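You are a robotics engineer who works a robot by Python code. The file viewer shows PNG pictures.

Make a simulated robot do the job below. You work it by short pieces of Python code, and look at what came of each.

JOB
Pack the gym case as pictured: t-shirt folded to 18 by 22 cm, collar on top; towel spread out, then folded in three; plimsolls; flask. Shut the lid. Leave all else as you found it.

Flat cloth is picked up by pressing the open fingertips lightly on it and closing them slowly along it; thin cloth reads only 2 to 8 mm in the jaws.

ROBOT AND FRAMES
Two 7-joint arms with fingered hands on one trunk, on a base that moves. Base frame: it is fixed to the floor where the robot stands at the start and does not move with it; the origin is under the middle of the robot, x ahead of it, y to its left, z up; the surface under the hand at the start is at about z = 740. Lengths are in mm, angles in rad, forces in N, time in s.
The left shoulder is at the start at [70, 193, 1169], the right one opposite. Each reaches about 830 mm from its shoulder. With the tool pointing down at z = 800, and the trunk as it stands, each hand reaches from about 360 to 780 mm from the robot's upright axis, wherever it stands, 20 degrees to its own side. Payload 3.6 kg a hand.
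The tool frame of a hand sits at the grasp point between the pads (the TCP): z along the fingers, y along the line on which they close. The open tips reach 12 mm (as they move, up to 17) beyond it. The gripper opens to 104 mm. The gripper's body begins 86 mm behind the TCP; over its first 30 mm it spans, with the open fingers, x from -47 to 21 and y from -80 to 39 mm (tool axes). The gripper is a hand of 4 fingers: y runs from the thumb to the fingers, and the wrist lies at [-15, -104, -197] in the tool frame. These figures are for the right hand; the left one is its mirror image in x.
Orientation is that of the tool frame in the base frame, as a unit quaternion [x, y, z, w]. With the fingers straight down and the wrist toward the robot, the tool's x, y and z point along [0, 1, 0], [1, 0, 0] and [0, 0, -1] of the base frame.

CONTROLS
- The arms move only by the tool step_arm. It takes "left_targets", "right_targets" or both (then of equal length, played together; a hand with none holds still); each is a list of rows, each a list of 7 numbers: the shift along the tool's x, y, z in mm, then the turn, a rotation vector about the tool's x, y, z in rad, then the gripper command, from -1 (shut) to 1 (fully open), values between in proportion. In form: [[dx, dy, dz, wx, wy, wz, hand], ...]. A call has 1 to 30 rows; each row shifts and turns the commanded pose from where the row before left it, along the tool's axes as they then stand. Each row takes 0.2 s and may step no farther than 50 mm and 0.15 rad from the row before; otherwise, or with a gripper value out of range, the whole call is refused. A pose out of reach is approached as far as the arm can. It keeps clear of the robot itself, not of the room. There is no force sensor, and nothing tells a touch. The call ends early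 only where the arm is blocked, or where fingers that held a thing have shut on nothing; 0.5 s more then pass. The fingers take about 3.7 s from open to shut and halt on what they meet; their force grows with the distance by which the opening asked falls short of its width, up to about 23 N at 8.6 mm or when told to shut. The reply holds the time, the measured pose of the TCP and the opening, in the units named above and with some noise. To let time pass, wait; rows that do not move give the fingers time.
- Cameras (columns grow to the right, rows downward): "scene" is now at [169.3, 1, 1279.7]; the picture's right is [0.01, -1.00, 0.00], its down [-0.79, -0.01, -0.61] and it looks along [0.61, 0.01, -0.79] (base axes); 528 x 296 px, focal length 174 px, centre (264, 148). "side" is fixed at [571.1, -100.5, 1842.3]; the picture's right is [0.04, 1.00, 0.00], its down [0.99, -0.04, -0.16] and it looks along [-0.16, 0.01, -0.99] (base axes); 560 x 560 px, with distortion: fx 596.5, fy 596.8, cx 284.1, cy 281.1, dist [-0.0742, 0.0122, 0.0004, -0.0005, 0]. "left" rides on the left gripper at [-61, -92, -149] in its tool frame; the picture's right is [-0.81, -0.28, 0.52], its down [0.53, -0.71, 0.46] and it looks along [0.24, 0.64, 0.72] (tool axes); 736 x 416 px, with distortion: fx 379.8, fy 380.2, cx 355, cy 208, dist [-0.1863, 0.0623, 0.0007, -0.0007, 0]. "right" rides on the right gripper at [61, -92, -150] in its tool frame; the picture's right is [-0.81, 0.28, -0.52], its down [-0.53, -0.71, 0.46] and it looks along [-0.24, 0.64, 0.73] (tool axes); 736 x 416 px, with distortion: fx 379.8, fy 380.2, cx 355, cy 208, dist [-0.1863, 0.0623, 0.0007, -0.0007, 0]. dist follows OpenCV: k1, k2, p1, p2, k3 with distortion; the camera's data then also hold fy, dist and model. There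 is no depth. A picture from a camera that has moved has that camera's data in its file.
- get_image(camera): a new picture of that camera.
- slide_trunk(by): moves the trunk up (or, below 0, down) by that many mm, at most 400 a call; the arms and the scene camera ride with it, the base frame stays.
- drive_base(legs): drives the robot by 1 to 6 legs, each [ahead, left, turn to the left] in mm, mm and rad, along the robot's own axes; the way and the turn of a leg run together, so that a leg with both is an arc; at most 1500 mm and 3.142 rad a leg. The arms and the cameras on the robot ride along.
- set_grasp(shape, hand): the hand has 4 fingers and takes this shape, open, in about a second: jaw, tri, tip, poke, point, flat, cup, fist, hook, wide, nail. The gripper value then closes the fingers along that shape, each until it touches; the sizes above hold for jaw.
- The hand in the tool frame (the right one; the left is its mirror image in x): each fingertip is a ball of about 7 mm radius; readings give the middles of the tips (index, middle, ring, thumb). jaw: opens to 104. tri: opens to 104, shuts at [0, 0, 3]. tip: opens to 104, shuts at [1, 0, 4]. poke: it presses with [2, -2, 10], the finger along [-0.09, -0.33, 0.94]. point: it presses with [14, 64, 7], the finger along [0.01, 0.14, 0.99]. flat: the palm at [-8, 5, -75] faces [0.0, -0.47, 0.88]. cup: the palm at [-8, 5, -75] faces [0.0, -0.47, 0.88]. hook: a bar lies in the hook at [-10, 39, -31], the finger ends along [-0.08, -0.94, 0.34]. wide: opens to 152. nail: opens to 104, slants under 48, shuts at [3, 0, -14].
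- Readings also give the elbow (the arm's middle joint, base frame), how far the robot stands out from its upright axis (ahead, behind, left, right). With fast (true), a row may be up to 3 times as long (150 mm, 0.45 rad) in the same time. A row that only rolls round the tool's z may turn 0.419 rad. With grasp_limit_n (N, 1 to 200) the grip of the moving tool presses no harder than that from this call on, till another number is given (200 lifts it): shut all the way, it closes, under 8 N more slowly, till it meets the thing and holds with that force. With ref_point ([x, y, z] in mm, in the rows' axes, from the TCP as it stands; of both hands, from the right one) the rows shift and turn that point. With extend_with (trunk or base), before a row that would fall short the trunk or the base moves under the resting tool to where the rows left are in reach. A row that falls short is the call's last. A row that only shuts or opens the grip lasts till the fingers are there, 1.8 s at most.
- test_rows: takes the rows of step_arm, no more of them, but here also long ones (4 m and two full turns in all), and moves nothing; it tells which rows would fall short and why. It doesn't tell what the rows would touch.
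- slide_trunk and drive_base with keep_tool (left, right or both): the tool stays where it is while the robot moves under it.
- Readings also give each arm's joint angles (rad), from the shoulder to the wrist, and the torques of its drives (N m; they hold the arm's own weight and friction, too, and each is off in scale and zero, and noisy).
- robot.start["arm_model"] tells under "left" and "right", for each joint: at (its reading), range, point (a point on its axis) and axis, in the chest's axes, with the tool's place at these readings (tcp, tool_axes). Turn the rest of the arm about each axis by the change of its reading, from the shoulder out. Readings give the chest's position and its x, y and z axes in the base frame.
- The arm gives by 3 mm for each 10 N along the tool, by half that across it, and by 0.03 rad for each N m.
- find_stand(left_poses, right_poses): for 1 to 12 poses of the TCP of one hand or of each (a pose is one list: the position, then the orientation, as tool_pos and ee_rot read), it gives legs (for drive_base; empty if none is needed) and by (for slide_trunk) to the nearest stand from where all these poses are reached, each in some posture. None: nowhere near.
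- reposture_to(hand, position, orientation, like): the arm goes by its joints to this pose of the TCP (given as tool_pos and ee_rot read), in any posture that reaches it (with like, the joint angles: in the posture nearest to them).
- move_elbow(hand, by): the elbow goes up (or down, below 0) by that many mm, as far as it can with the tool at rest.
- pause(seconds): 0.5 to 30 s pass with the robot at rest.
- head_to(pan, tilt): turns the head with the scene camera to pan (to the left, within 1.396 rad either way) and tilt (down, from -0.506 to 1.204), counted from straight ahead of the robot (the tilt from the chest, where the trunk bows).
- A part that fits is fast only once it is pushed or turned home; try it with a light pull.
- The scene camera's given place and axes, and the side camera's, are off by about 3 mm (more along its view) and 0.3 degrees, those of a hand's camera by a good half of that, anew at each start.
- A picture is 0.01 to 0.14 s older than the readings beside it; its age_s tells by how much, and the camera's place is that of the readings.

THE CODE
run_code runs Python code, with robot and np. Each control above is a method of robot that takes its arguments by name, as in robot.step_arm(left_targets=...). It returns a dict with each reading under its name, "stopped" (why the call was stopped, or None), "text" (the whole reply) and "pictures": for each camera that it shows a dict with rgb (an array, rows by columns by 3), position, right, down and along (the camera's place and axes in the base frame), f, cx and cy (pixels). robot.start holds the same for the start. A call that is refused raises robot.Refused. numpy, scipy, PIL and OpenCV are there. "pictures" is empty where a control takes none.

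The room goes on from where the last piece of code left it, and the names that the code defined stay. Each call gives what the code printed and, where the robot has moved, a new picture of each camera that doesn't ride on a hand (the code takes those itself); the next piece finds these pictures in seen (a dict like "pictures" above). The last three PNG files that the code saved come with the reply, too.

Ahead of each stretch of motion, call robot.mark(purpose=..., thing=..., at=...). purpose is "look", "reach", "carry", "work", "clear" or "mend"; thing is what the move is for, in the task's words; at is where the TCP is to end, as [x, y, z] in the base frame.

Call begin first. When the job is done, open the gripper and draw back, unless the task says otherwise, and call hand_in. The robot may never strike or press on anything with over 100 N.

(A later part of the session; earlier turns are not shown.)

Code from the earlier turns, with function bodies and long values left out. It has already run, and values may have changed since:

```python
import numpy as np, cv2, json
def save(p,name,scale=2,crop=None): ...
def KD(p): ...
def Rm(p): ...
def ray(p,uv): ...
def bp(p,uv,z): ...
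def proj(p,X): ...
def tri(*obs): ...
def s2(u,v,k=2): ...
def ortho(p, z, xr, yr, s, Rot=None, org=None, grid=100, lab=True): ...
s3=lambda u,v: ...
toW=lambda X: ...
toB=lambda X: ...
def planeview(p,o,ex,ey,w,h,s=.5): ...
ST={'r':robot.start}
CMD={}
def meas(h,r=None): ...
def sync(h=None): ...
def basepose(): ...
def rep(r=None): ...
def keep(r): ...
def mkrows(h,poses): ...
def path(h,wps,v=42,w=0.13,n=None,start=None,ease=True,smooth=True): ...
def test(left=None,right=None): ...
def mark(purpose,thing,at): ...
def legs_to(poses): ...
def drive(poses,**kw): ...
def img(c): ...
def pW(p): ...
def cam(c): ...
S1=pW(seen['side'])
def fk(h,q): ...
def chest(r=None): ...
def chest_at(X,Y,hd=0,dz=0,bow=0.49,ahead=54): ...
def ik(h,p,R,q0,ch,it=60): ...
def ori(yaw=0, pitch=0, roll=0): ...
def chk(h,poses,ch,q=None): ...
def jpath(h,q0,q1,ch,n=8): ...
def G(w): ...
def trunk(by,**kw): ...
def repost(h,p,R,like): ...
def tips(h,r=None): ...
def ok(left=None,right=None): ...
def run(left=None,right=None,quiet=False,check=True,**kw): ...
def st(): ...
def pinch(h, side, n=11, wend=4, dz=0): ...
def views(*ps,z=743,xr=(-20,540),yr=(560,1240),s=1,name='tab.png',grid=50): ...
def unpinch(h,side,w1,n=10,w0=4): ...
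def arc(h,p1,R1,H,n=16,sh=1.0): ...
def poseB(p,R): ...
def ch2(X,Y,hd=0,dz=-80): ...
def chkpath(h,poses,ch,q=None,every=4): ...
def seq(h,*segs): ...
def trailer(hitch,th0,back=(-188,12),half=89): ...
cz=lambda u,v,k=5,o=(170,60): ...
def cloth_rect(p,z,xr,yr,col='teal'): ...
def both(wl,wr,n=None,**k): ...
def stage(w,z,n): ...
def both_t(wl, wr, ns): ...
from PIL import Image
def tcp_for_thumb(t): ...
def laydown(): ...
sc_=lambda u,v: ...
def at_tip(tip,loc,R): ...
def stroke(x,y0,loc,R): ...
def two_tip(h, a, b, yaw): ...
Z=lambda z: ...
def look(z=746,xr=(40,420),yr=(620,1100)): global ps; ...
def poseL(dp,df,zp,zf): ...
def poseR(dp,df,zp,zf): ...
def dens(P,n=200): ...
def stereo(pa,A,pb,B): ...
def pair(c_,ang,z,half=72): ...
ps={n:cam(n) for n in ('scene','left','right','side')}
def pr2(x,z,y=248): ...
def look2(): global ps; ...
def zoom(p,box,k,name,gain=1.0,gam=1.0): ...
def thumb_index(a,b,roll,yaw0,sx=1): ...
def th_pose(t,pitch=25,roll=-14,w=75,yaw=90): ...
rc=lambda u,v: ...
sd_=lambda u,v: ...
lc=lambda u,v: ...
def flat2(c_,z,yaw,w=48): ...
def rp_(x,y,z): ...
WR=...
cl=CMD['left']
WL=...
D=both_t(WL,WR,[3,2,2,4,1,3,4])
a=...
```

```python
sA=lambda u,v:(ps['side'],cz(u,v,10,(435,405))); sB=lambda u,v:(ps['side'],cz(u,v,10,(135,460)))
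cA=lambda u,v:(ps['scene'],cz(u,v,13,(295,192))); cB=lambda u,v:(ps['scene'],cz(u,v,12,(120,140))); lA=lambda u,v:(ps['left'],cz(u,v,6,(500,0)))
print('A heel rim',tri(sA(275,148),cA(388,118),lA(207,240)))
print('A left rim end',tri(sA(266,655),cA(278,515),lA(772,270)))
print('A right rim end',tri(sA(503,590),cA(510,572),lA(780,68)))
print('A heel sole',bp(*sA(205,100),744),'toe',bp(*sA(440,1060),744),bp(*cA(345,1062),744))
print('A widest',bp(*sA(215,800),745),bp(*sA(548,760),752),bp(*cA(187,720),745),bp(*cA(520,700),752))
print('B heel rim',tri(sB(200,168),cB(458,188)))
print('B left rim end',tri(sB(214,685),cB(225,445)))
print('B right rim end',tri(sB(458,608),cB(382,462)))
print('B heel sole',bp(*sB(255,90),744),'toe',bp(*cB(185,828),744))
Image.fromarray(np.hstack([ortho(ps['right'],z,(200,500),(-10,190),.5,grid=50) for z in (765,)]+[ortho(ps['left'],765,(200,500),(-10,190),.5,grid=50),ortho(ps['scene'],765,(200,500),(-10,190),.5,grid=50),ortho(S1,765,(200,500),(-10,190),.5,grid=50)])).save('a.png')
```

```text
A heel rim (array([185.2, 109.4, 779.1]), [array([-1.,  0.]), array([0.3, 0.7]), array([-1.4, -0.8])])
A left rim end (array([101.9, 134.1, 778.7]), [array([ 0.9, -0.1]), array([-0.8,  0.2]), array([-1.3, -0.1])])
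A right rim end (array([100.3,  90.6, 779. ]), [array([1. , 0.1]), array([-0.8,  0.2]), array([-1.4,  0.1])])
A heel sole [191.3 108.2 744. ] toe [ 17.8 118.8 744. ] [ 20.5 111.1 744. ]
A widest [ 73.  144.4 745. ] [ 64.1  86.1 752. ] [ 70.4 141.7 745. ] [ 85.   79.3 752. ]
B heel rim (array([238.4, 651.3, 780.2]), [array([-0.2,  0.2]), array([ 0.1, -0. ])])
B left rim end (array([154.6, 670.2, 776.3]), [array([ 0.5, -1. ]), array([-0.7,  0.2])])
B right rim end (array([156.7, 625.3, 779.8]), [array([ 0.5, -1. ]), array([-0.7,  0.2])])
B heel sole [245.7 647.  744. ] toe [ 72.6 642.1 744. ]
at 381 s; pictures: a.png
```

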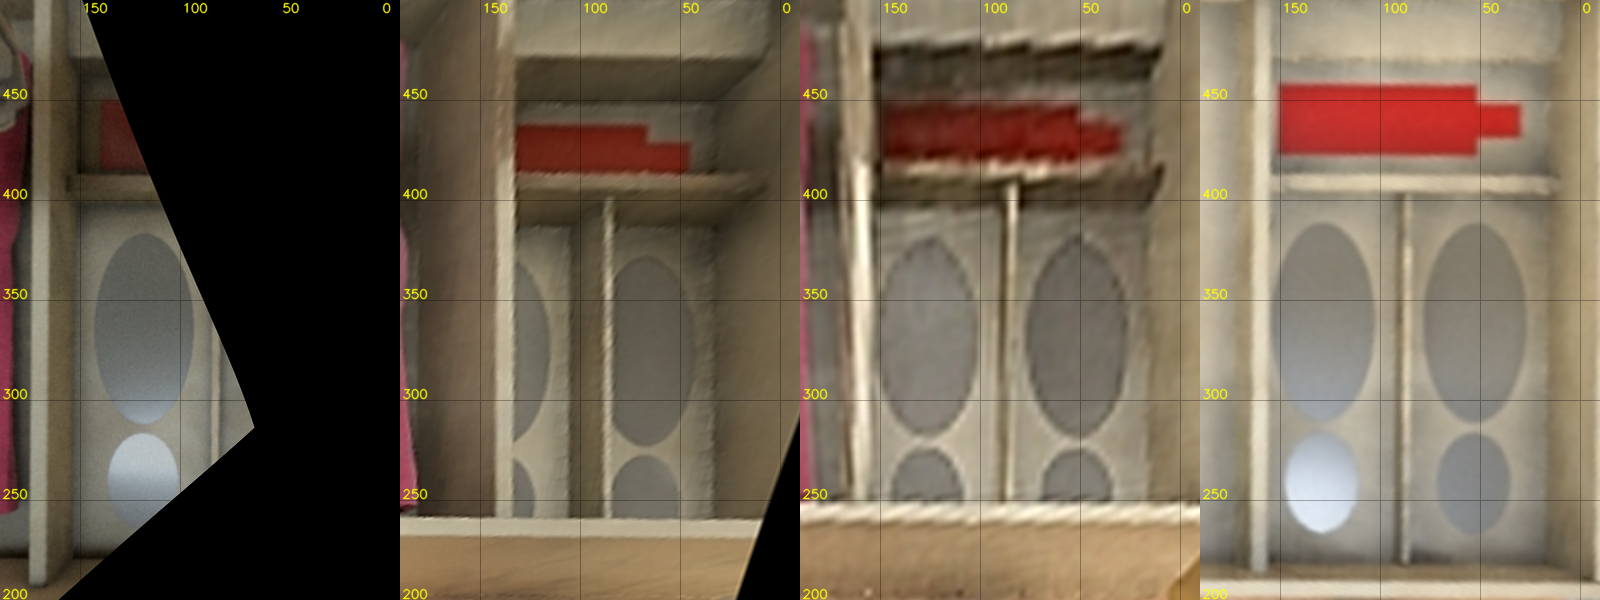

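```python
def turn_path(p0,p1,y0,y1,pit,H,n=26,g=-1):
    out=[]
    for i in range(n+1):
        u_=i/n; s_=3*u_*u_-2*u_**3
        p=np.array(p0,float)+(np.array(p1,float)-p0)*s_; p[2]+=H*min(1,np.sin(np.pi*u_)*2.2)
        out.append((p,ori(y0+(y1-y0)*s_,pit),g))
    return out
c_=chest(); print(c_[0],basepose())
print('A (ii) pick +90, place -90'); chkpath('right',turn_path((136,91,774),(276,63,784),90,-90,0,100),c_,q=ST['r']['right_joint angles'],every=4)
print('A (i) reversed'); chkpath('right',turn_path((276,63,784),(136,91,774),90,-90,0,100),c_,q=ST['r']['right_joint angles'],every=4)
print('B reversed'); chkpath('left',turn_path((276,107,784),(190,668,774),-90,90,12,100),c_,q=ST['r']['left_joint angles'],every=4)
```

```text
[-139.3  218.4 1153.8] (np.float64(-196.0063290538076), np.float64(205.2272130367961), np.float64(0.18297320457055832))
A (ii) pick +90, place -90
   r 0 [136.  91. 774.] err 0 mg 0.21 j4 [0.66, 1.29, -0.7, 2.3, 1.36, -0.83, -0.66] elb [   1. -251. 1042.] wr [151. -13. 971.]
   r 4 [145.  89. 875.] err 0 mg 0.00 j4 [0.77, 1.5, -0.54, 2.51, 1.46, -0.82, -0.28] elb [   1. -267. 1114.] wr [ 139.  -16. 1072.]
   r 8 [168.  85. 876.] err 46 mg 0.00 j4 [0.73, 1.53, -0.55, 2.51, 0.93, -0.85, 0.54] elb [  -2. -269. 1123.] wr [ 135.  -21. 1065.]
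   r 12 [198.  79. 878.] err 61 mg 0.00 j4 [0.95, 1.24, -0.73, 2.51, 0.58, -1.51, 1.24] elb [  32. -240. 1044.] wr [ 138.   29. 1057.]
   r 16 [230.  72. 881.] err 0 mg 0.00 j4 [1.85, 1.0, -1.61, 2.51, 0.77, -1.92, 2.15] elb [ 142. -176. 1096.] wr [ 132.  112. 1078.]
   r 20 [257.  67. 883.] err 0 mg 0.10 j6 [2.2, 0.78, -1.93, 2.22, 1.22, -1.9, 2.76] elb [ 185. -122. 1160.] wr [ 200.  156. 1080.]
   r 24 [274.  63. 836.] err 0 mg 0.01 j7 [2.1, 0.7, -1.95, 1.96, 1.33, -1.87, 2.99] elb [ 197.  -99. 1135.] wr [ 253.  167. 1034.]
   r 26 [276.  63. 784.] err 0 mg 0.01 j7 [1.89, 0.68, -1.84, 1.85, 1.2, -1.88, 2.99] elb [ 192.  -95. 1083.] wr [261. 167. 981.]
right worst margin (np.float64(0.0), 5, np.int64(4)) max err 66
A (i) reversed
   r 0 [276.  63. 784.] err 0 mg 0.71 j4 [1.01, 1.06, -0.7, 1.8, 1.63, -1.13, -0.99] elb [  57. -210. 1006.] wr [291. -41. 981.]
   r 4 [267.  65. 883.] err 0 mg 0.46 j4 [1.13, 1.24, -0.66, 2.05, 1.66, -1.12, -0.59] elb [  49. -237. 1059.] wr [ 261.  -41. 1081.]
   r 8 [244.  69. 882.] err 0 mg 0.17 j4 [1.04, 1.39, -0.7, 2.34, 1.19, -0.92, 0.25] elb [  22. -257. 1090.] wr [ 188.  -20. 1079.]
   r 12 [214.  75. 880.] err 41 mg 0.00 j4 [1.09, 1.26, -0.84, 2.51, 0.62, -1.46, 1.24] elb [  42. -240. 1057.] wr [ 142.   32. 1066.]
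   r 16 [182.  82. 877.] err 39 mg 0.00 j4 [1.93, 0.92, -1.77, 2.51, 0.8, -2.0, 2.38] elb [ 158. -159. 1104.] wr [ 121.  125. 1063.]
   r 20 [155.  87. 875.] err 10 mg 0.00 j6 [2.09, 0.66, -1.89, 2.5, 1.34, -2.01, 3.0] elb [ 202.  -88. 1134.] wr [  98.  175. 1073.]
   r 24 [138.  91. 827.] err 19 mg 0.00 j7 [1.96, 0.62, -1.92, 2.36, 1.42, -1.96, 3.0] elb [ 203.  -78. 1099.] wr [ 118.  190. 1027.]
   r 26 [136.  91. 774.] err 53 mg 0.00 j6 [1.48, 0.65, -1.59, 2.28, 1.07, -2.01, 3.0] elb [155. -93. 990.] wr [112. 193. 978.]
right worst margin (np.float64(0.0), 11, np.int64(4)) max err 53
B reversed
   l 0 [276. 107. 784.] err 0 mg 0.49 j2 [1.4, 0.09, -1.17, 1.31, 1.43, -1.02, -0.86] elb [ 88. 456. 953.] wr [291. 250. 955.]
   l 4 [271. 143. 883.] err 0 mg 0.68 j2 [1.55, 0.28, -1.17, 1.7, 1.34, -1.02, -0.36] elb [ 96. 519. 994.] wr [ 257.  286. 1055.]
   l 8 [257. 234. 882.] err 0 mg 0.41 j4 [1.44, 0.58, -1.14, 2.1, 0.85, -1.04, 0.33] elb [ 38. 598. 985.] wr [ 175.  352. 1053.]
   l 12 [238. 355. 880.] err 0 mg 0.12 j4 [1.31, 0.82, -1.11, 2.4, 0.39, -1.36, 1.01] elb [-24. 650. 990.] wr [ 100.  396. 1051.]
   l 16 [218. 483. 877.] err 0 mg 0.08 j4 [1.38, 0.97, -1.2, 2.44, 0.28, -1.77, 1.56] elb [ -47.  678. 1022.] wr [  87.  423. 1048.]
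   l 20 [202. 592. 875.] err 0 mg 0.06 j6 [1.7, 1.08, -1.49, 2.27, 0.52, -1.94, 2.05] elb [ -45.  697. 1080.] wr [ 129.  468. 1047.]
   l 24 [191. 659. 827.] err 0 mg 0.10 j6 [1.73, 1.07, -1.62, 2.01, 0.62, -1.91, 2.29] elb [ -43.  696. 1080.] wr [169. 516. 998.]
   l 26 [190. 668. 774.] err 0 mg 0.15 j6 [1.54, 1.02, -1.52, 1.87, 0.53, -1.85, 2.31] elb [ -44.  686. 1045.] wr [175. 525. 945.]
left worst margin (np.float64(0.05110528720045027), 22, np.int64(6)) max err 0
at 381 s; pictures: none, as the robot has not moved
```

```python
RB=ori(87.3,4); gB=np.array([190.5,668.6,774.])
def yawpath(h,pts,yaws,pits,gs,ns,rolls=None):
    rolls=rolls or [0]*len(pts)
    w=[(p,ori(y_,p_,r_),g_) for p,y_,p_,g_,r_ in zip(pts,yaws,pits,gs,rolls)]
    return both_t(w,w,ns)[h]
L=yawpath('left',[(245,470,890),(250,570,880),(222,645,860),(190.5,668.6,822)],[-15,28,66,87.3],[0,0,2,4],[G(55),G(38),G(24),G(22)],[5,6,5,4])
Rr=path('right',[((300,90,895),ori(88,0),G(24))],n=10)
chkpath('left',L,chest(),q=ST['r']['left_joint angles'],every=4)
print(ok(L,Rr))
```

```text
l 0 [223. 413. 894.] err 0 mg 0.33 j4 [1.34, 0.99, -0.86, 2.18, 1.22, -1.18, 0.08] elb [ -54.  683. 1028.] wr [ 157.  495. 1091.]
   l 4 [245. 470. 890.] err 0 mg 0.32 j4 [1.41, 1.1, -0.98, 2.2, 0.97, -1.16, 0.59] elb [ -70.  699. 1054.] wr [ 148.  512. 1087.]
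   l 8 [249. 537. 884.] err 0 mg 0.33 j4 [1.47, 1.17, -1.07, 2.19, 0.78, -1.3, 1.07] elb [ -82.  706. 1070.] wr [ 144.  527. 1081.]
   l 12 [243. 604. 874.] err 0 mg 0.40 j4 [1.56, 1.18, -1.21, 2.12, 0.68, -1.5, 1.5] elb [ -81.  708. 1081.] wr [ 155.  541. 1070.]
   l 16 [215. 653. 853.] err 0 mg 0.31 j6 [1.65, 1.18, -1.38, 2.04, 0.68, -1.7, 1.92] elb [ -75.  708. 1086.] wr [ 165.  551. 1046.]
   l 19 [190. 669. 822.] err 0 mg 0.21 j6 [1.64, 1.14, -1.47, 1.98, 0.7, -1.79, 2.19] elb [ -67.  704. 1079.] wr [ 170.  551. 1011.]
left worst margin (np.float64(0.21402441202148115), 19, np.int64(6)) max err 0
True
at 381 s; pictures: scene, side
```

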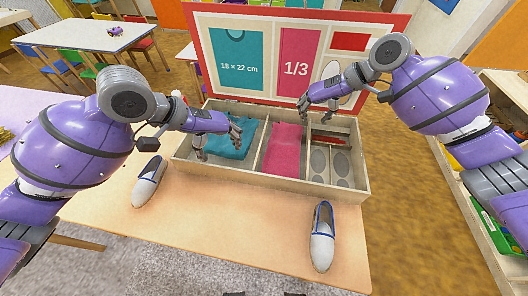

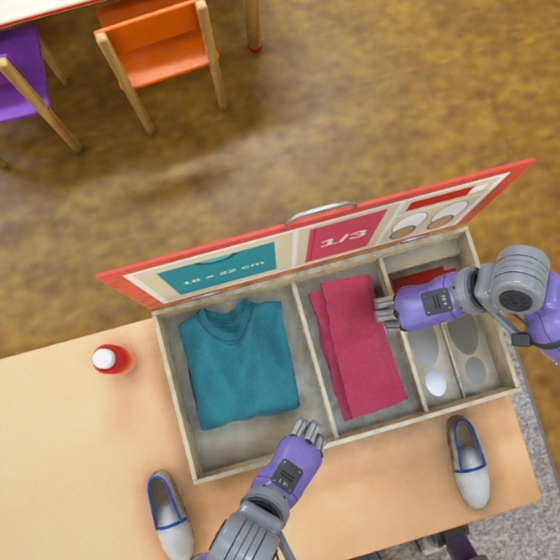

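```python
Rr=path('right',[((300,70,890),ori(88,0),G(30)),((190,-20,870),ori(88,0),G(24))],n=14)
mark('reach','left plimsoll',gB)
run(L,Rr); st()
ps={n:cam(n) for n in ('scene','left','side')}
save(ps['left'],'a.png',2); Image.fromarray(ortho(ps['left'],779,(60,280),(590,720),.3,grid=20)).save('b.png')
```

```text
t 385.4 stopped: None
left [190.4 669.3 821.9] cmd-meas [ 0.1 -0.7  0.1] rot err 0.004 w 20.9 elbow [-95.  662.5 967. ]
right [190.4 -20.6 870.1] cmd-meas [-0.4  0.6 -0.1] rot err 0.006 w 25.9 elbow [ -16.2 -268.6 1193. ]
left tips [[-6.3, 18.0, 4.2], [10.8, 17.8, 3.4], [26.9, 18.9, -0.4], [-0.1, -19.3, 2.8]] 
  W [[197.5, 687.3, 819.0], [180.4, 687.8, 819.8], [164.4, 689.4, 823.6], [189.7, 650.3, 817.7]] tau [9.16, 8.16, 6.73, 2.31, -0.75, -0.03, -0.02]
right tips [[6.8, 18.6, 4.3], [-10.9, 19.7, 3.9], [-27.2, 19.7, 1.0], [0.0, -20.1, 2.2]] 
  W [[184.3, -1.8, 865.8], [202.0, -1.3, 866.3], [218.3, -1.8, 869.3], [189.8, -40.7, 867.8]] tau [6.11, 11.91, 4.66, 0.3, 0.62, 0.12, -0.03]
at 385 s; pictures: scene, side, a.png, b.png
```

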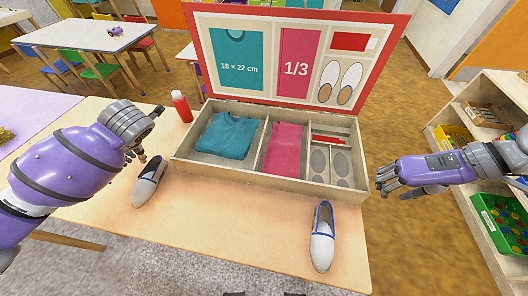

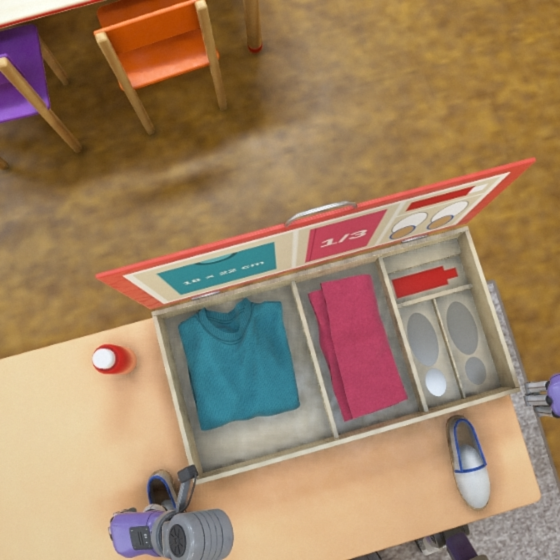

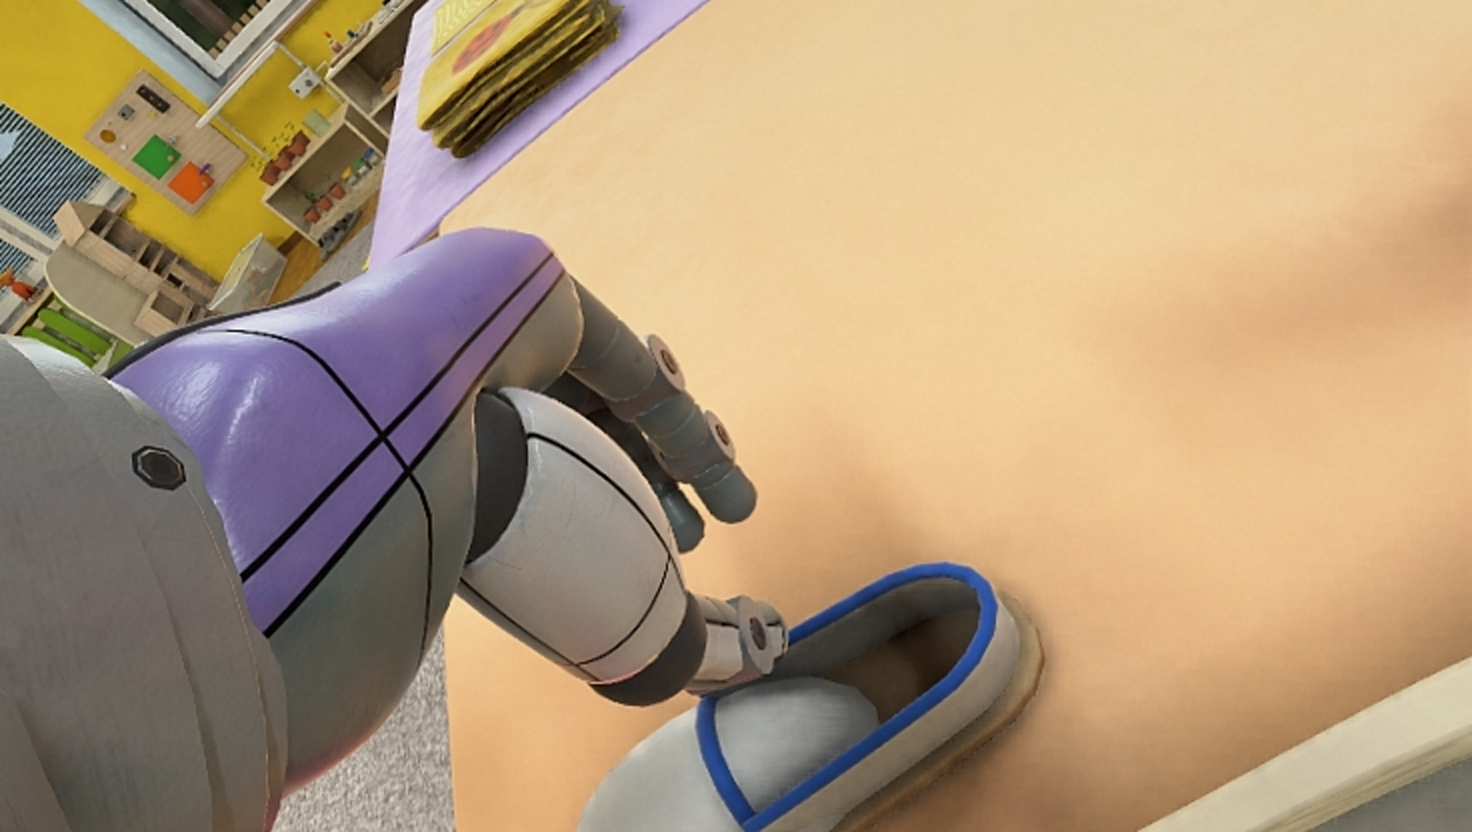

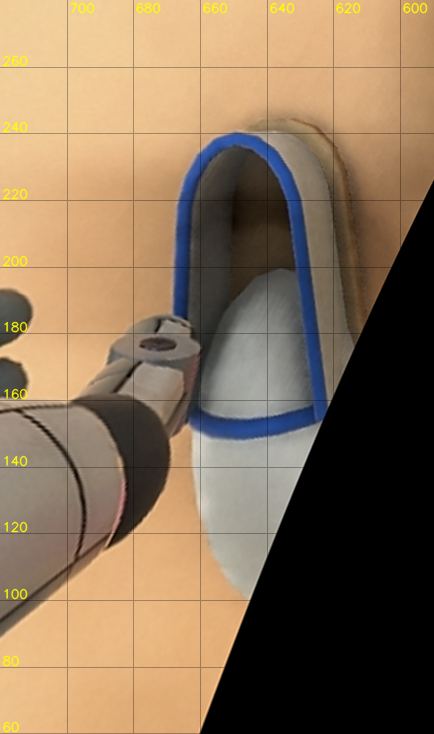

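```python
gB=np.array([191,666.6,774.]); RB=ori(88.3,4)
L=path('left',[(gB+[0,0,22],RB,G(21)),(gB,RB,G(21))],n=5)
run(left=L,quiet=True); rep()
assert abs(meas('left')[0][2]-774)<1.5
run(left=[(gB,RB,G(14)),(gB,RB,G(7)),(gB,RB,-1),(gB,RB,-1),(gB,RB,-1)]); st()
ps={n:cam(n) for n in ('scene','left','side')}
save(ps['left'],'a.png',2)
```

```text
time: 386.8
left_tool_pos: [783.2, -334.0, 790.9]
left_ee_rot: [0.994, 0.102, -0.007, 0.03]
left_grip_width: 22.3
left_shape: jaw
left_fingertips: [[-6.0, 17.5, 4.1], [10.8, 17.8, 3.4], [26.7, 18.4, 0.0], [3.3, -16.3, 1.2]]
left_joint angles: [0.901, 0.862, -0.55, 1.913, 0.241, -1.937, 1.801]
left_joint torques: [-2.7, 5.5, -1.51, -3.37, 0.99, 0.22, -0.12]
left_elbow: [1063.0, -255.0, 954.0]
right_tool_pos: [627.1, 334.8, 870.1]
right_ee_rot: [0.995, 0.101, -0.002, 0.004]
right_grip_width: 25.9
right_shape: jaw
right_fingertips: [[6.8, 18.6, 4.3], [-10.9, 19.7, 3.9], [-27.2, 19.7, 1.0], [0.0, -20.1, 2.2]]
right_joint angles: [0.695, 1.77, -0.586, 2.145, 2.21, -0.782, -1.265]
right_joint torques: [6.1, 11.38, 5.06, 0.42, 0.57, 0.11, 0.0]
right_elbow: [769.0, 623.0, 1193.0]
left joints allow a turn about the tool's z of: [1.571, -0.175]
trunk travel left (down, up): [-378.0, 159.0]
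robot x, y, heading: [1054.6, 203.2, -2.725]
stands out: [520.0, 270.0, 500.0, 570.0]
chest position: [1004.0, 180.1, 1154.1]
chest axes: [[-0.7933, -0.3517, -0.4969], [0.4043, -0.9146, 0.0019], [-0.4551, -0.1994, 0.8678]]
head pan, tilt: [0.012, 0.913]
t 386.8 stopped: None
left [193.2 664.3 790.9] cmd-meas [ -2.2   2.3 -16.9] rot err 0.023 w 22.3 elbow [-97.3 652.8 954. ]
right [188.9 -22.5 870.1] cmd-meas [ 1.1  2.5 -0.1] rot err 0.009 w 25.9 elbow [ -16.4 -269.6 1193. ]
Traceback (most recent call last):
  File "code142", line 3, in <module>
    run(left=L,quiet=True); rep()
    ~~~^^^^^^^^^^^^^^^^^^^
  File "code14", line 29, in run
    print(r['text']); rep(); sync(); raise RuntimeError('ended early')
                                     ^^^^^^^^^^^^^^^^^^^^^^^^^^^^^^^^^
RuntimeError: ended early
at 387 s; pictures: scene, side
```

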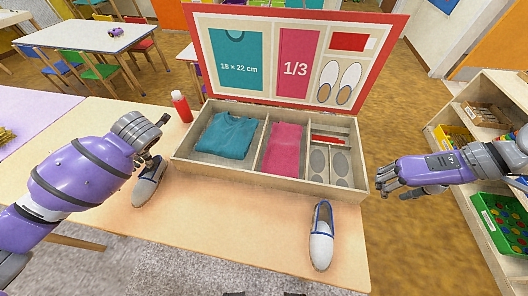

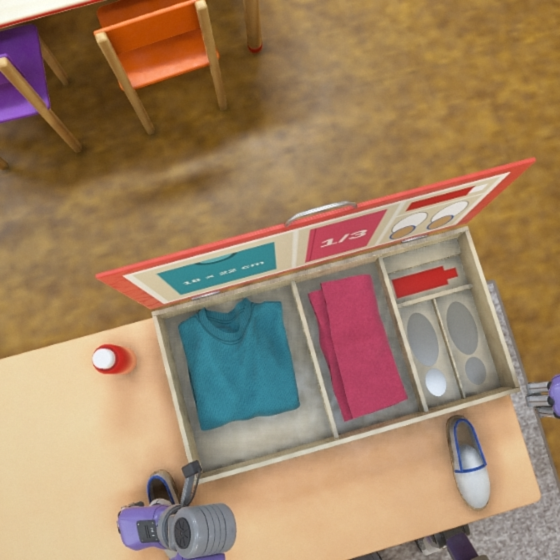

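```python
CMD['left']=[gB.copy(),RB,G(21)]; CMD['right']=[np.array([190,-20,870.]),ori(88,0),G(24)]
mark('mend','left plimsoll, grip across instead',(183,647.3,777))
RB2=ori(91,-1)
L=path('left',[((191,666,806),RB,G(24))],n=2)+[]
L+=path('left',[((183,647.3,806),RB2,G(68))],n=8,start=L[-1])
run(left=L); st()
ps={n:cam(n) for n in ('scene','left','side')}
save(ps['left'],'a.png',2); Image.fromarray(ortho(ps['left'],779,(60,280),(590,720),.3,grid=20)).save('b.png')
```

```text
t 389.3 stopped: None
left [183.3 647.7 806.1] cmd-meas [-0.3 -0.4 -0.1] rot err 0.008 w 69.5 elbow [-93.3 665.2 973. ]
right [190.4 -20.5 870.5] cmd-meas [-0.4  0.5 -0.5] rot err 0.006 w 25.9 elbow [ -16.1 -268.7 1194. ]
left tips [[-6.4, 40.2, 3.9], [11.1, 40.5, 4.2], [27.7, 41.4, 1.0], [0.1, -41.8, 3.2]] 
  W [[189.2, 687.9, 801.6], [171.7, 688.0, 801.2], [155.0, 688.7, 804.3], [183.7, 605.9, 803.5]] tau [9.87, 7.79, 6.41, 1.47, -0.74, -0.13, -0.03]
right tips [[6.8, 18.6, 4.3], [-10.9, 19.7, 3.9], [-27.2, 19.7, 1.0], [0.0, -20.1, 2.2]] 
  W [[184.2, -1.7, 866.2], [201.9, -1.2, 866.7], [218.2, -1.7, 869.7], [189.7, -40.6, 868.2]] tau [5.82, 11.27, 4.96, 0.12, 0.48, 0.16, 0.05]
at 389 s; pictures: scene, side, a.png, b.png
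```

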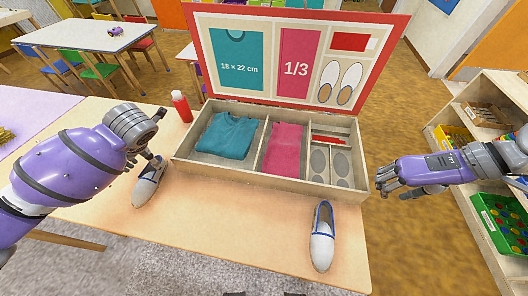

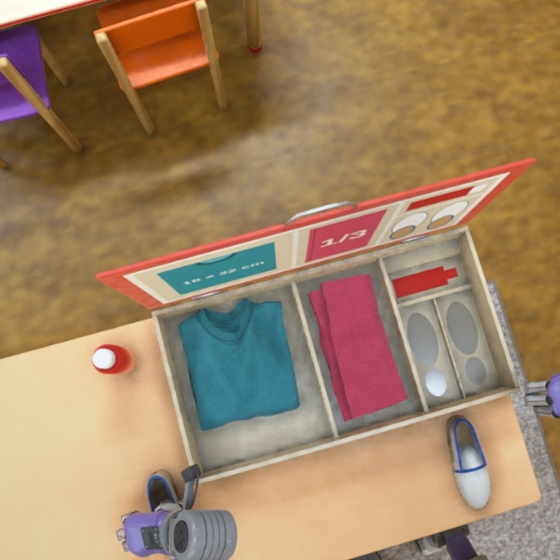

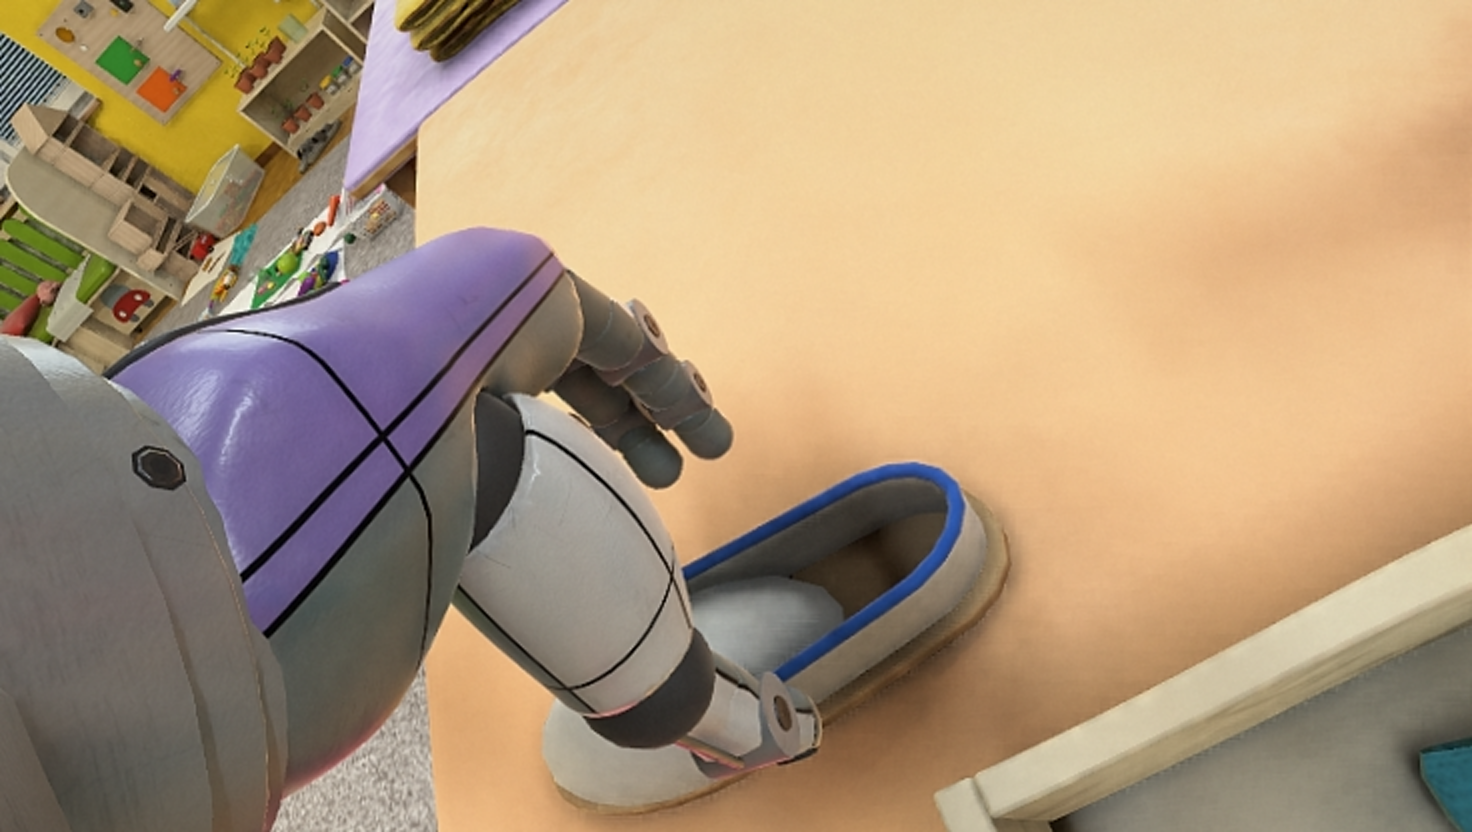

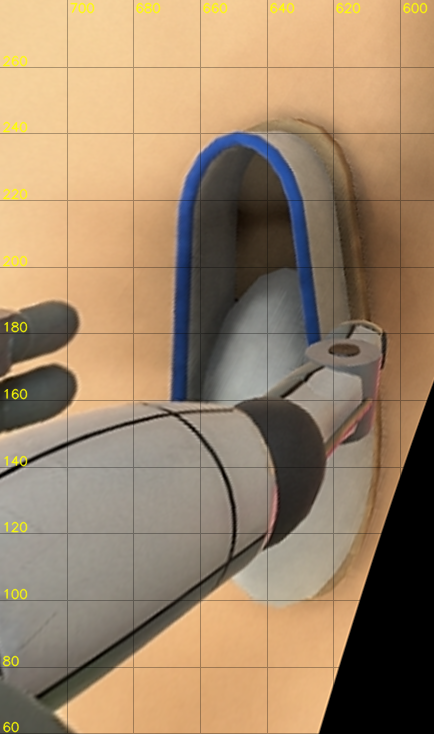

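```python
gB=np.array([183,646.7,776.5]); RB2=ori(91.5,0)
mark('reach','left plimsoll',gB)
L=path('left',[(gB,RB2,G(66))],n=4)+[(gB,RB2,G(w)) for w in (58,50,42,34,26)]+[(gB,RB2,G(22))]
run(left=L); st()
ps={n:cam(n) for n in ('scene','left','side')}
save(ps['left'],'a.png',2); Image.fromarray(ortho(ps['left'],779,(60,280),(590,720),.3,grid=20)).save('b.png')
```

```text
t 392.6 stopped: None
left [182.9 647.4 776.5] cmd-meas [ 0.1 -0.7  0. ] rot err 0.005 w 38.2 elbow [-94.9 658.4 962. ]
right [190.4 -20.4 870.4] cmd-meas [-0.4  0.4 -0.4] rot err 0.006 w 25.9 elbow [ -16.1 -268.7 1194. ]
left tips [[-6.6, 27.8, 4.3], [10.7, 27.8, 2.6], [28.5, 25.1, -1.5], [-1.2, -24.8, 2.5]] 
  W [[188.9, 675.3, 772.3], [171.6, 674.9, 773.9], [153.8, 671.8, 777.9], [184.7, 622.6, 774.0]] tau [9.39, 6.99, 6.58, 1.81, -0.69, -0.21, 0.01]
right tips [[6.8, 18.6, 4.3], [-10.9, 19.7, 3.9], [-27.2, 19.7, 1.0], [0.0, -20.1, 2.2]] 
  W [[184.2, -1.6, 866.1], [202.0, -1.1, 866.6], [218.2, -1.6, 869.6], [189.7, -40.5, 868.1]] tau [5.75, 11.29, 5.28, 0.05, 0.55, 0.16, 0.02]
at 393 s; pictures: scene, side, a.png, b.png
```

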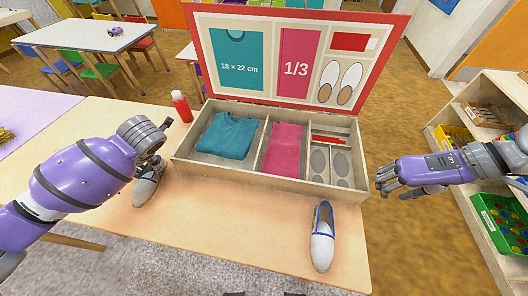

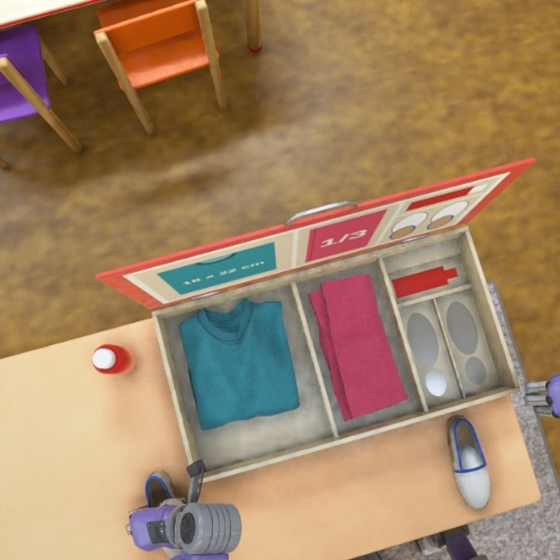

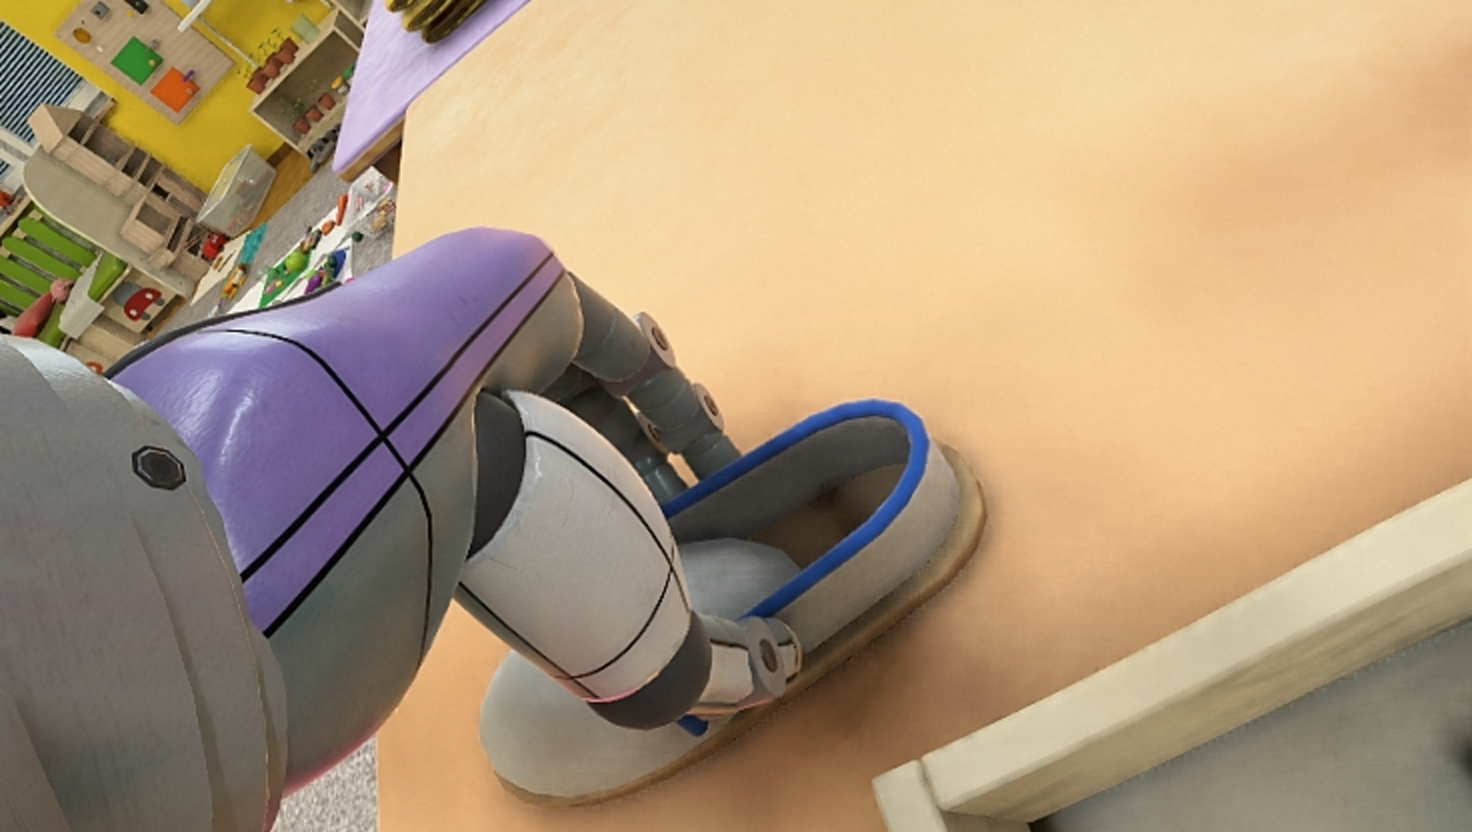

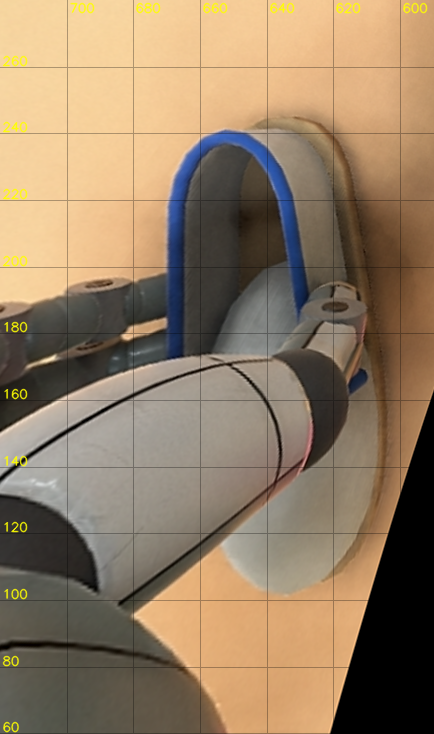

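```python
import inspect
print(CMD)
p=cam('side'); save(p,'a.png',2)
p=cam('scene'); save(p,'b.png',2)
p=cam('left'); save(p,'c.png',1)
```

```text
{'left': [array([183. , 646.7, 776.5]), array([[-1., -0.,  0.],
       [-0.,  1.,  0.],
       [ 0.,  0., -1.]]), -0.5769230769230769], 'right': [array([190., -20., 870.]), array([[-1.,  0.,  0.],
       [ 0.,  1.,  0.],
       [ 0.,  0., -1.]]), -0.5384615384615384]}
at 393 s; pictures: a.png, b.png, c.png
```

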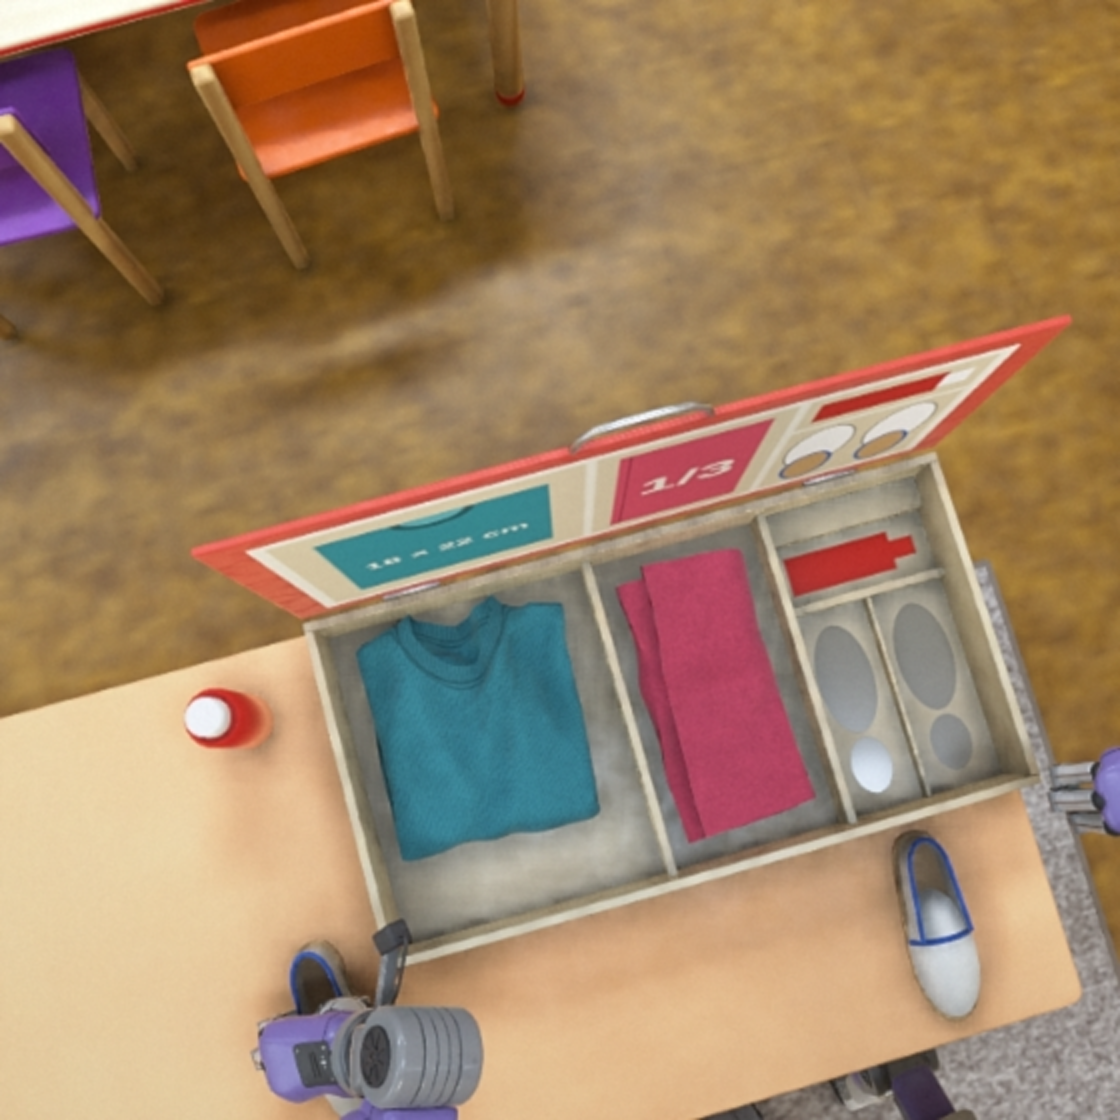

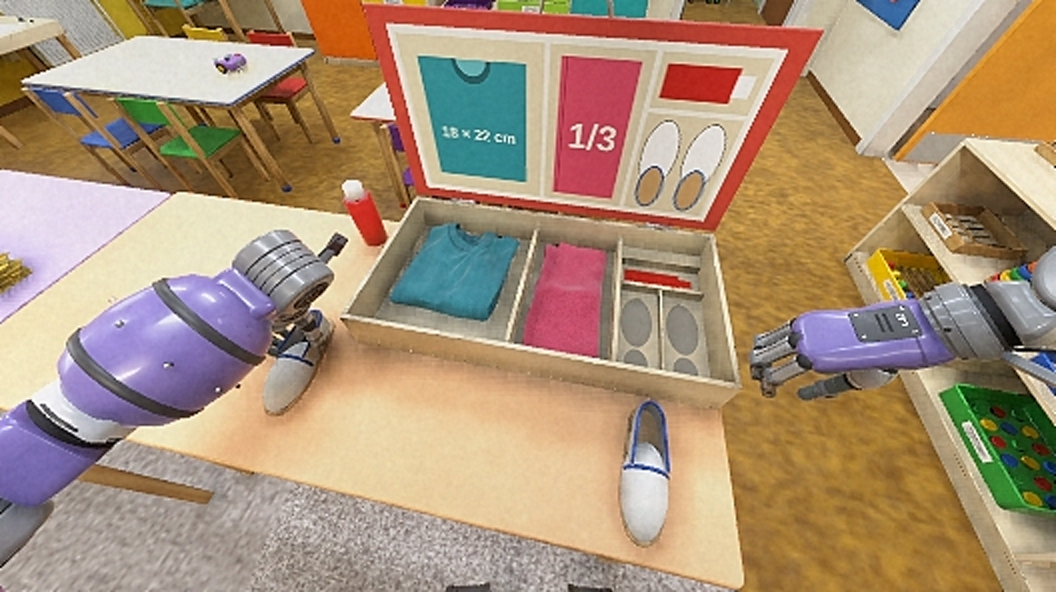

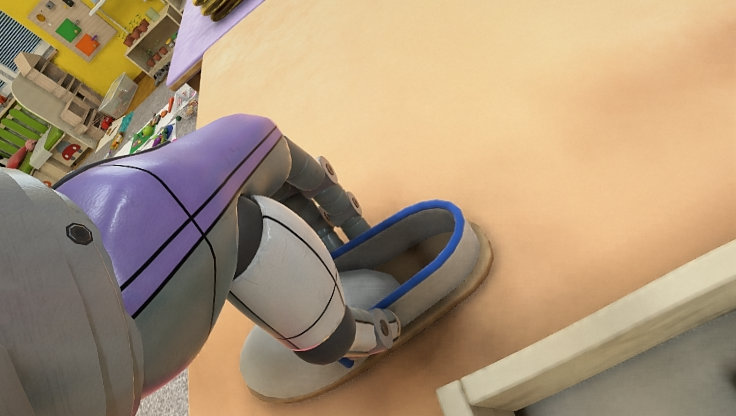

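```python
g=CMD['left'][2]
pts=[(184,646,815),(195,625,872),(245,480,890),(280,290,888),(287,150,880),(287,123,850),(287,123,787)]
yaws=[91.5,82,20,-50,-87,-90.5,-90.5]
P=yawpath('left',pts,yaws,[0]*7,[g]*7,[2,3,9,10,6,2,3])
q=chkpath('left',P,chest(),q=ST['r']['left_joint angles'],every=3)
print(ok(left=P))
d=np.diff(np.array([CMD['left'][0]]+[x[0] for x in P]),axis=0);print(np.linalg.norm(d,axis=1).round())
```

```text
l 0 [183. 647. 796.] err 0 mg 0.19 j6 [1.46, 1.09, -1.3, 1.96, 0.7, -1.82, 2.25] elb [ -66.  696. 1052.] wr [171. 542. 993.]
   l 3 [190. 634. 860.] err 0 mg 0.17 j6 [1.81, 1.15, -1.54, 2.07, 0.85, -1.83, 2.21] elb [ -60.  706. 1103.] wr [ 167.  532. 1057.]
   l 6 [205. 602. 879.] err 0 mg 0.25 j6 [1.89, 1.15, -1.58, 2.17, 0.82, -1.76, 2.02] elb [ -57.  707. 1114.] wr [ 152.  510. 1077.]
   l 9 [223. 553. 887.] err 0 mg 0.27 j4 [1.86, 1.12, -1.52, 2.24, 0.76, -1.65, 1.78] elb [ -49.  703. 1107.] wr [ 141.  486. 1084.]
   l 12 [240. 498. 890.] err 0 mg 0.25 j4 [1.81, 1.06, -1.46, 2.27, 0.73, -1.51, 1.52] elb [ -33.  695. 1097.] wr [ 140.  464. 1087.]
   l 15 [254. 445. 890.] err 0 mg 0.27 j4 [1.76, 0.99, -1.4, 2.25, 0.76, -1.35, 1.22] elb [ -18.  686. 1085.] wr [ 148.  449. 1087.]
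   l 18 [266. 390. 889.] err 0 mg 0.34 j4 [1.72, 0.89, -1.34, 2.17, 0.86, -1.21, 0.88] elb [   5.  669. 1071.] wr [ 169.  431. 1087.]
   l 21 [276. 331. 889.] err 0 mg 0.46 j4 [1.7, 0.75, -1.3, 2.05, 1.03, -1.11, 0.49] elb [  36.  642. 1058.] wr [ 200.  405. 1086.]
   l 24 [282. 267. 888.] err 0 mg 0.63 j4 [1.7, 0.56, -1.29, 1.88, 1.22, -1.09, 0.1] elb [  74.  599. 1047.] wr [ 236.  362. 1085.]
   l 27 [286. 191. 884.] err 0 mg 0.72 j2 [1.72, 0.32, -1.29, 1.65, 1.38, -1.12, -0.25] elb [ 112.  533. 1041.] wr [ 273.  296. 1082.]
   l 30 [287. 132. 869.] err 0 mg 0.51 j2 [1.72, 0.11, -1.31, 1.41, 1.49, -1.15, -0.56] elb [ 131.  471. 1036.] wr [ 300.  237. 1066.]
   l 33 [287. 123. 810.] err 0 mg 0.46 j2 [1.61, 0.06, -1.33, 1.3, 1.44, -1.1, -0.68] elb [ 121.  453. 1006.] wr [ 303.  227. 1008.]
   l 34 [287. 123. 787.] err 0 mg 0.45 j2 [1.57, 0.05, -1.33, 1.25, 1.42, -1.08, -0.73] elb [116. 448. 994.] wr [303. 227. 984.]
left worst margin (np.float64(0.17287846470194368), 3, np.int64(6)) max err 0
True
[19. 19. 23. 24. 16. 12. 14. 16. 18. 19. 19. 19. 19. 18. 18. 18. 19. 19.
 19. 19. 20. 20. 21. 21. 23. 25. 26. 25. 23. 19. 21. 21. 19. 21. 23.]
at 393 s; pictures: scene, side
```

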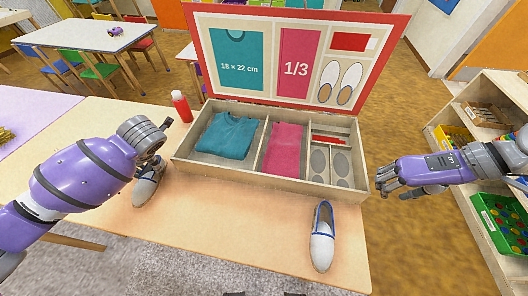

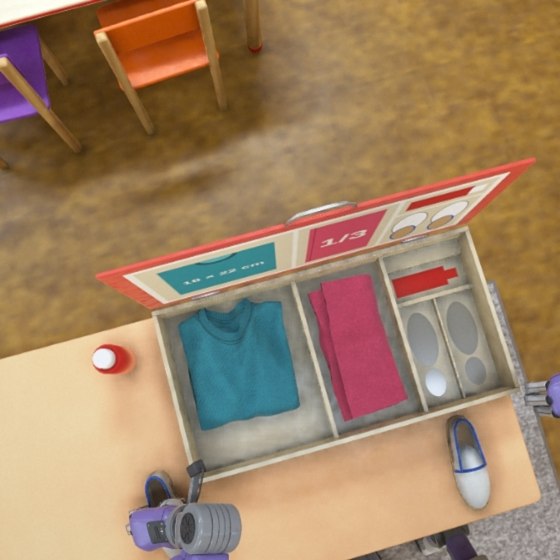

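```python
mark('carry','plimsoll',(287,123,787))
P=path('left',[((184,646,815),ori(91.5),g),((186,643,868),ori(89),g)],v=20)
r=run(left=P)
st()
ps={n:cam(n) for n in ('scene','left','right','side')}
Image.fromarray(np.vstack([ps['left']['rgb'],ps['right']['rgb']])).save('wr.png')
save(ps['scene'],'b.png',3)
```

```text
t 394.3 stopped: None
left [185.7 642.9 867.8] cmd-meas [0.3 0.1 0.2] rot err 0.002 w 37.4 elbow [ -71.8  699.1 1053. ]
right [190.4 -20.4 870.2] cmd-meas [-0.4  0.4 -0.2] rot err 0.006 w 25.9 elbow [ -16.2 -268.6 1193. ]
left tips [[-6.6, 27.8, 4.3], [10.7, 27.8, 2.6], [28.5, 25.1, -1.5], [-1.2, -24.8, 2.5]] 
  W [[192.8, 670.6, 863.6], [175.5, 670.9, 865.3], [157.7, 668.5, 869.3], [186.5, 618.1, 865.3]] tau [11.09, 6.64, 6.99, 1.07, -0.72, -0.35, 0.03]
right tips [[6.8, 18.6, 4.3], [-10.9, 19.7, 3.9], [-27.2, 19.7, 1.0], [0.0, -20.1, 2.2]] 
  W [[184.2, -1.6, 865.9], [202.0, -1.1, 866.4], [218.2, -1.6, 869.4], [189.7, -40.5, 867.9]] tau [6.16, 11.41, 5.46, -0.06, 0.58, 0.14, -0.05]
at 394 s; pictures: scene, side, wr.png, b.png
```

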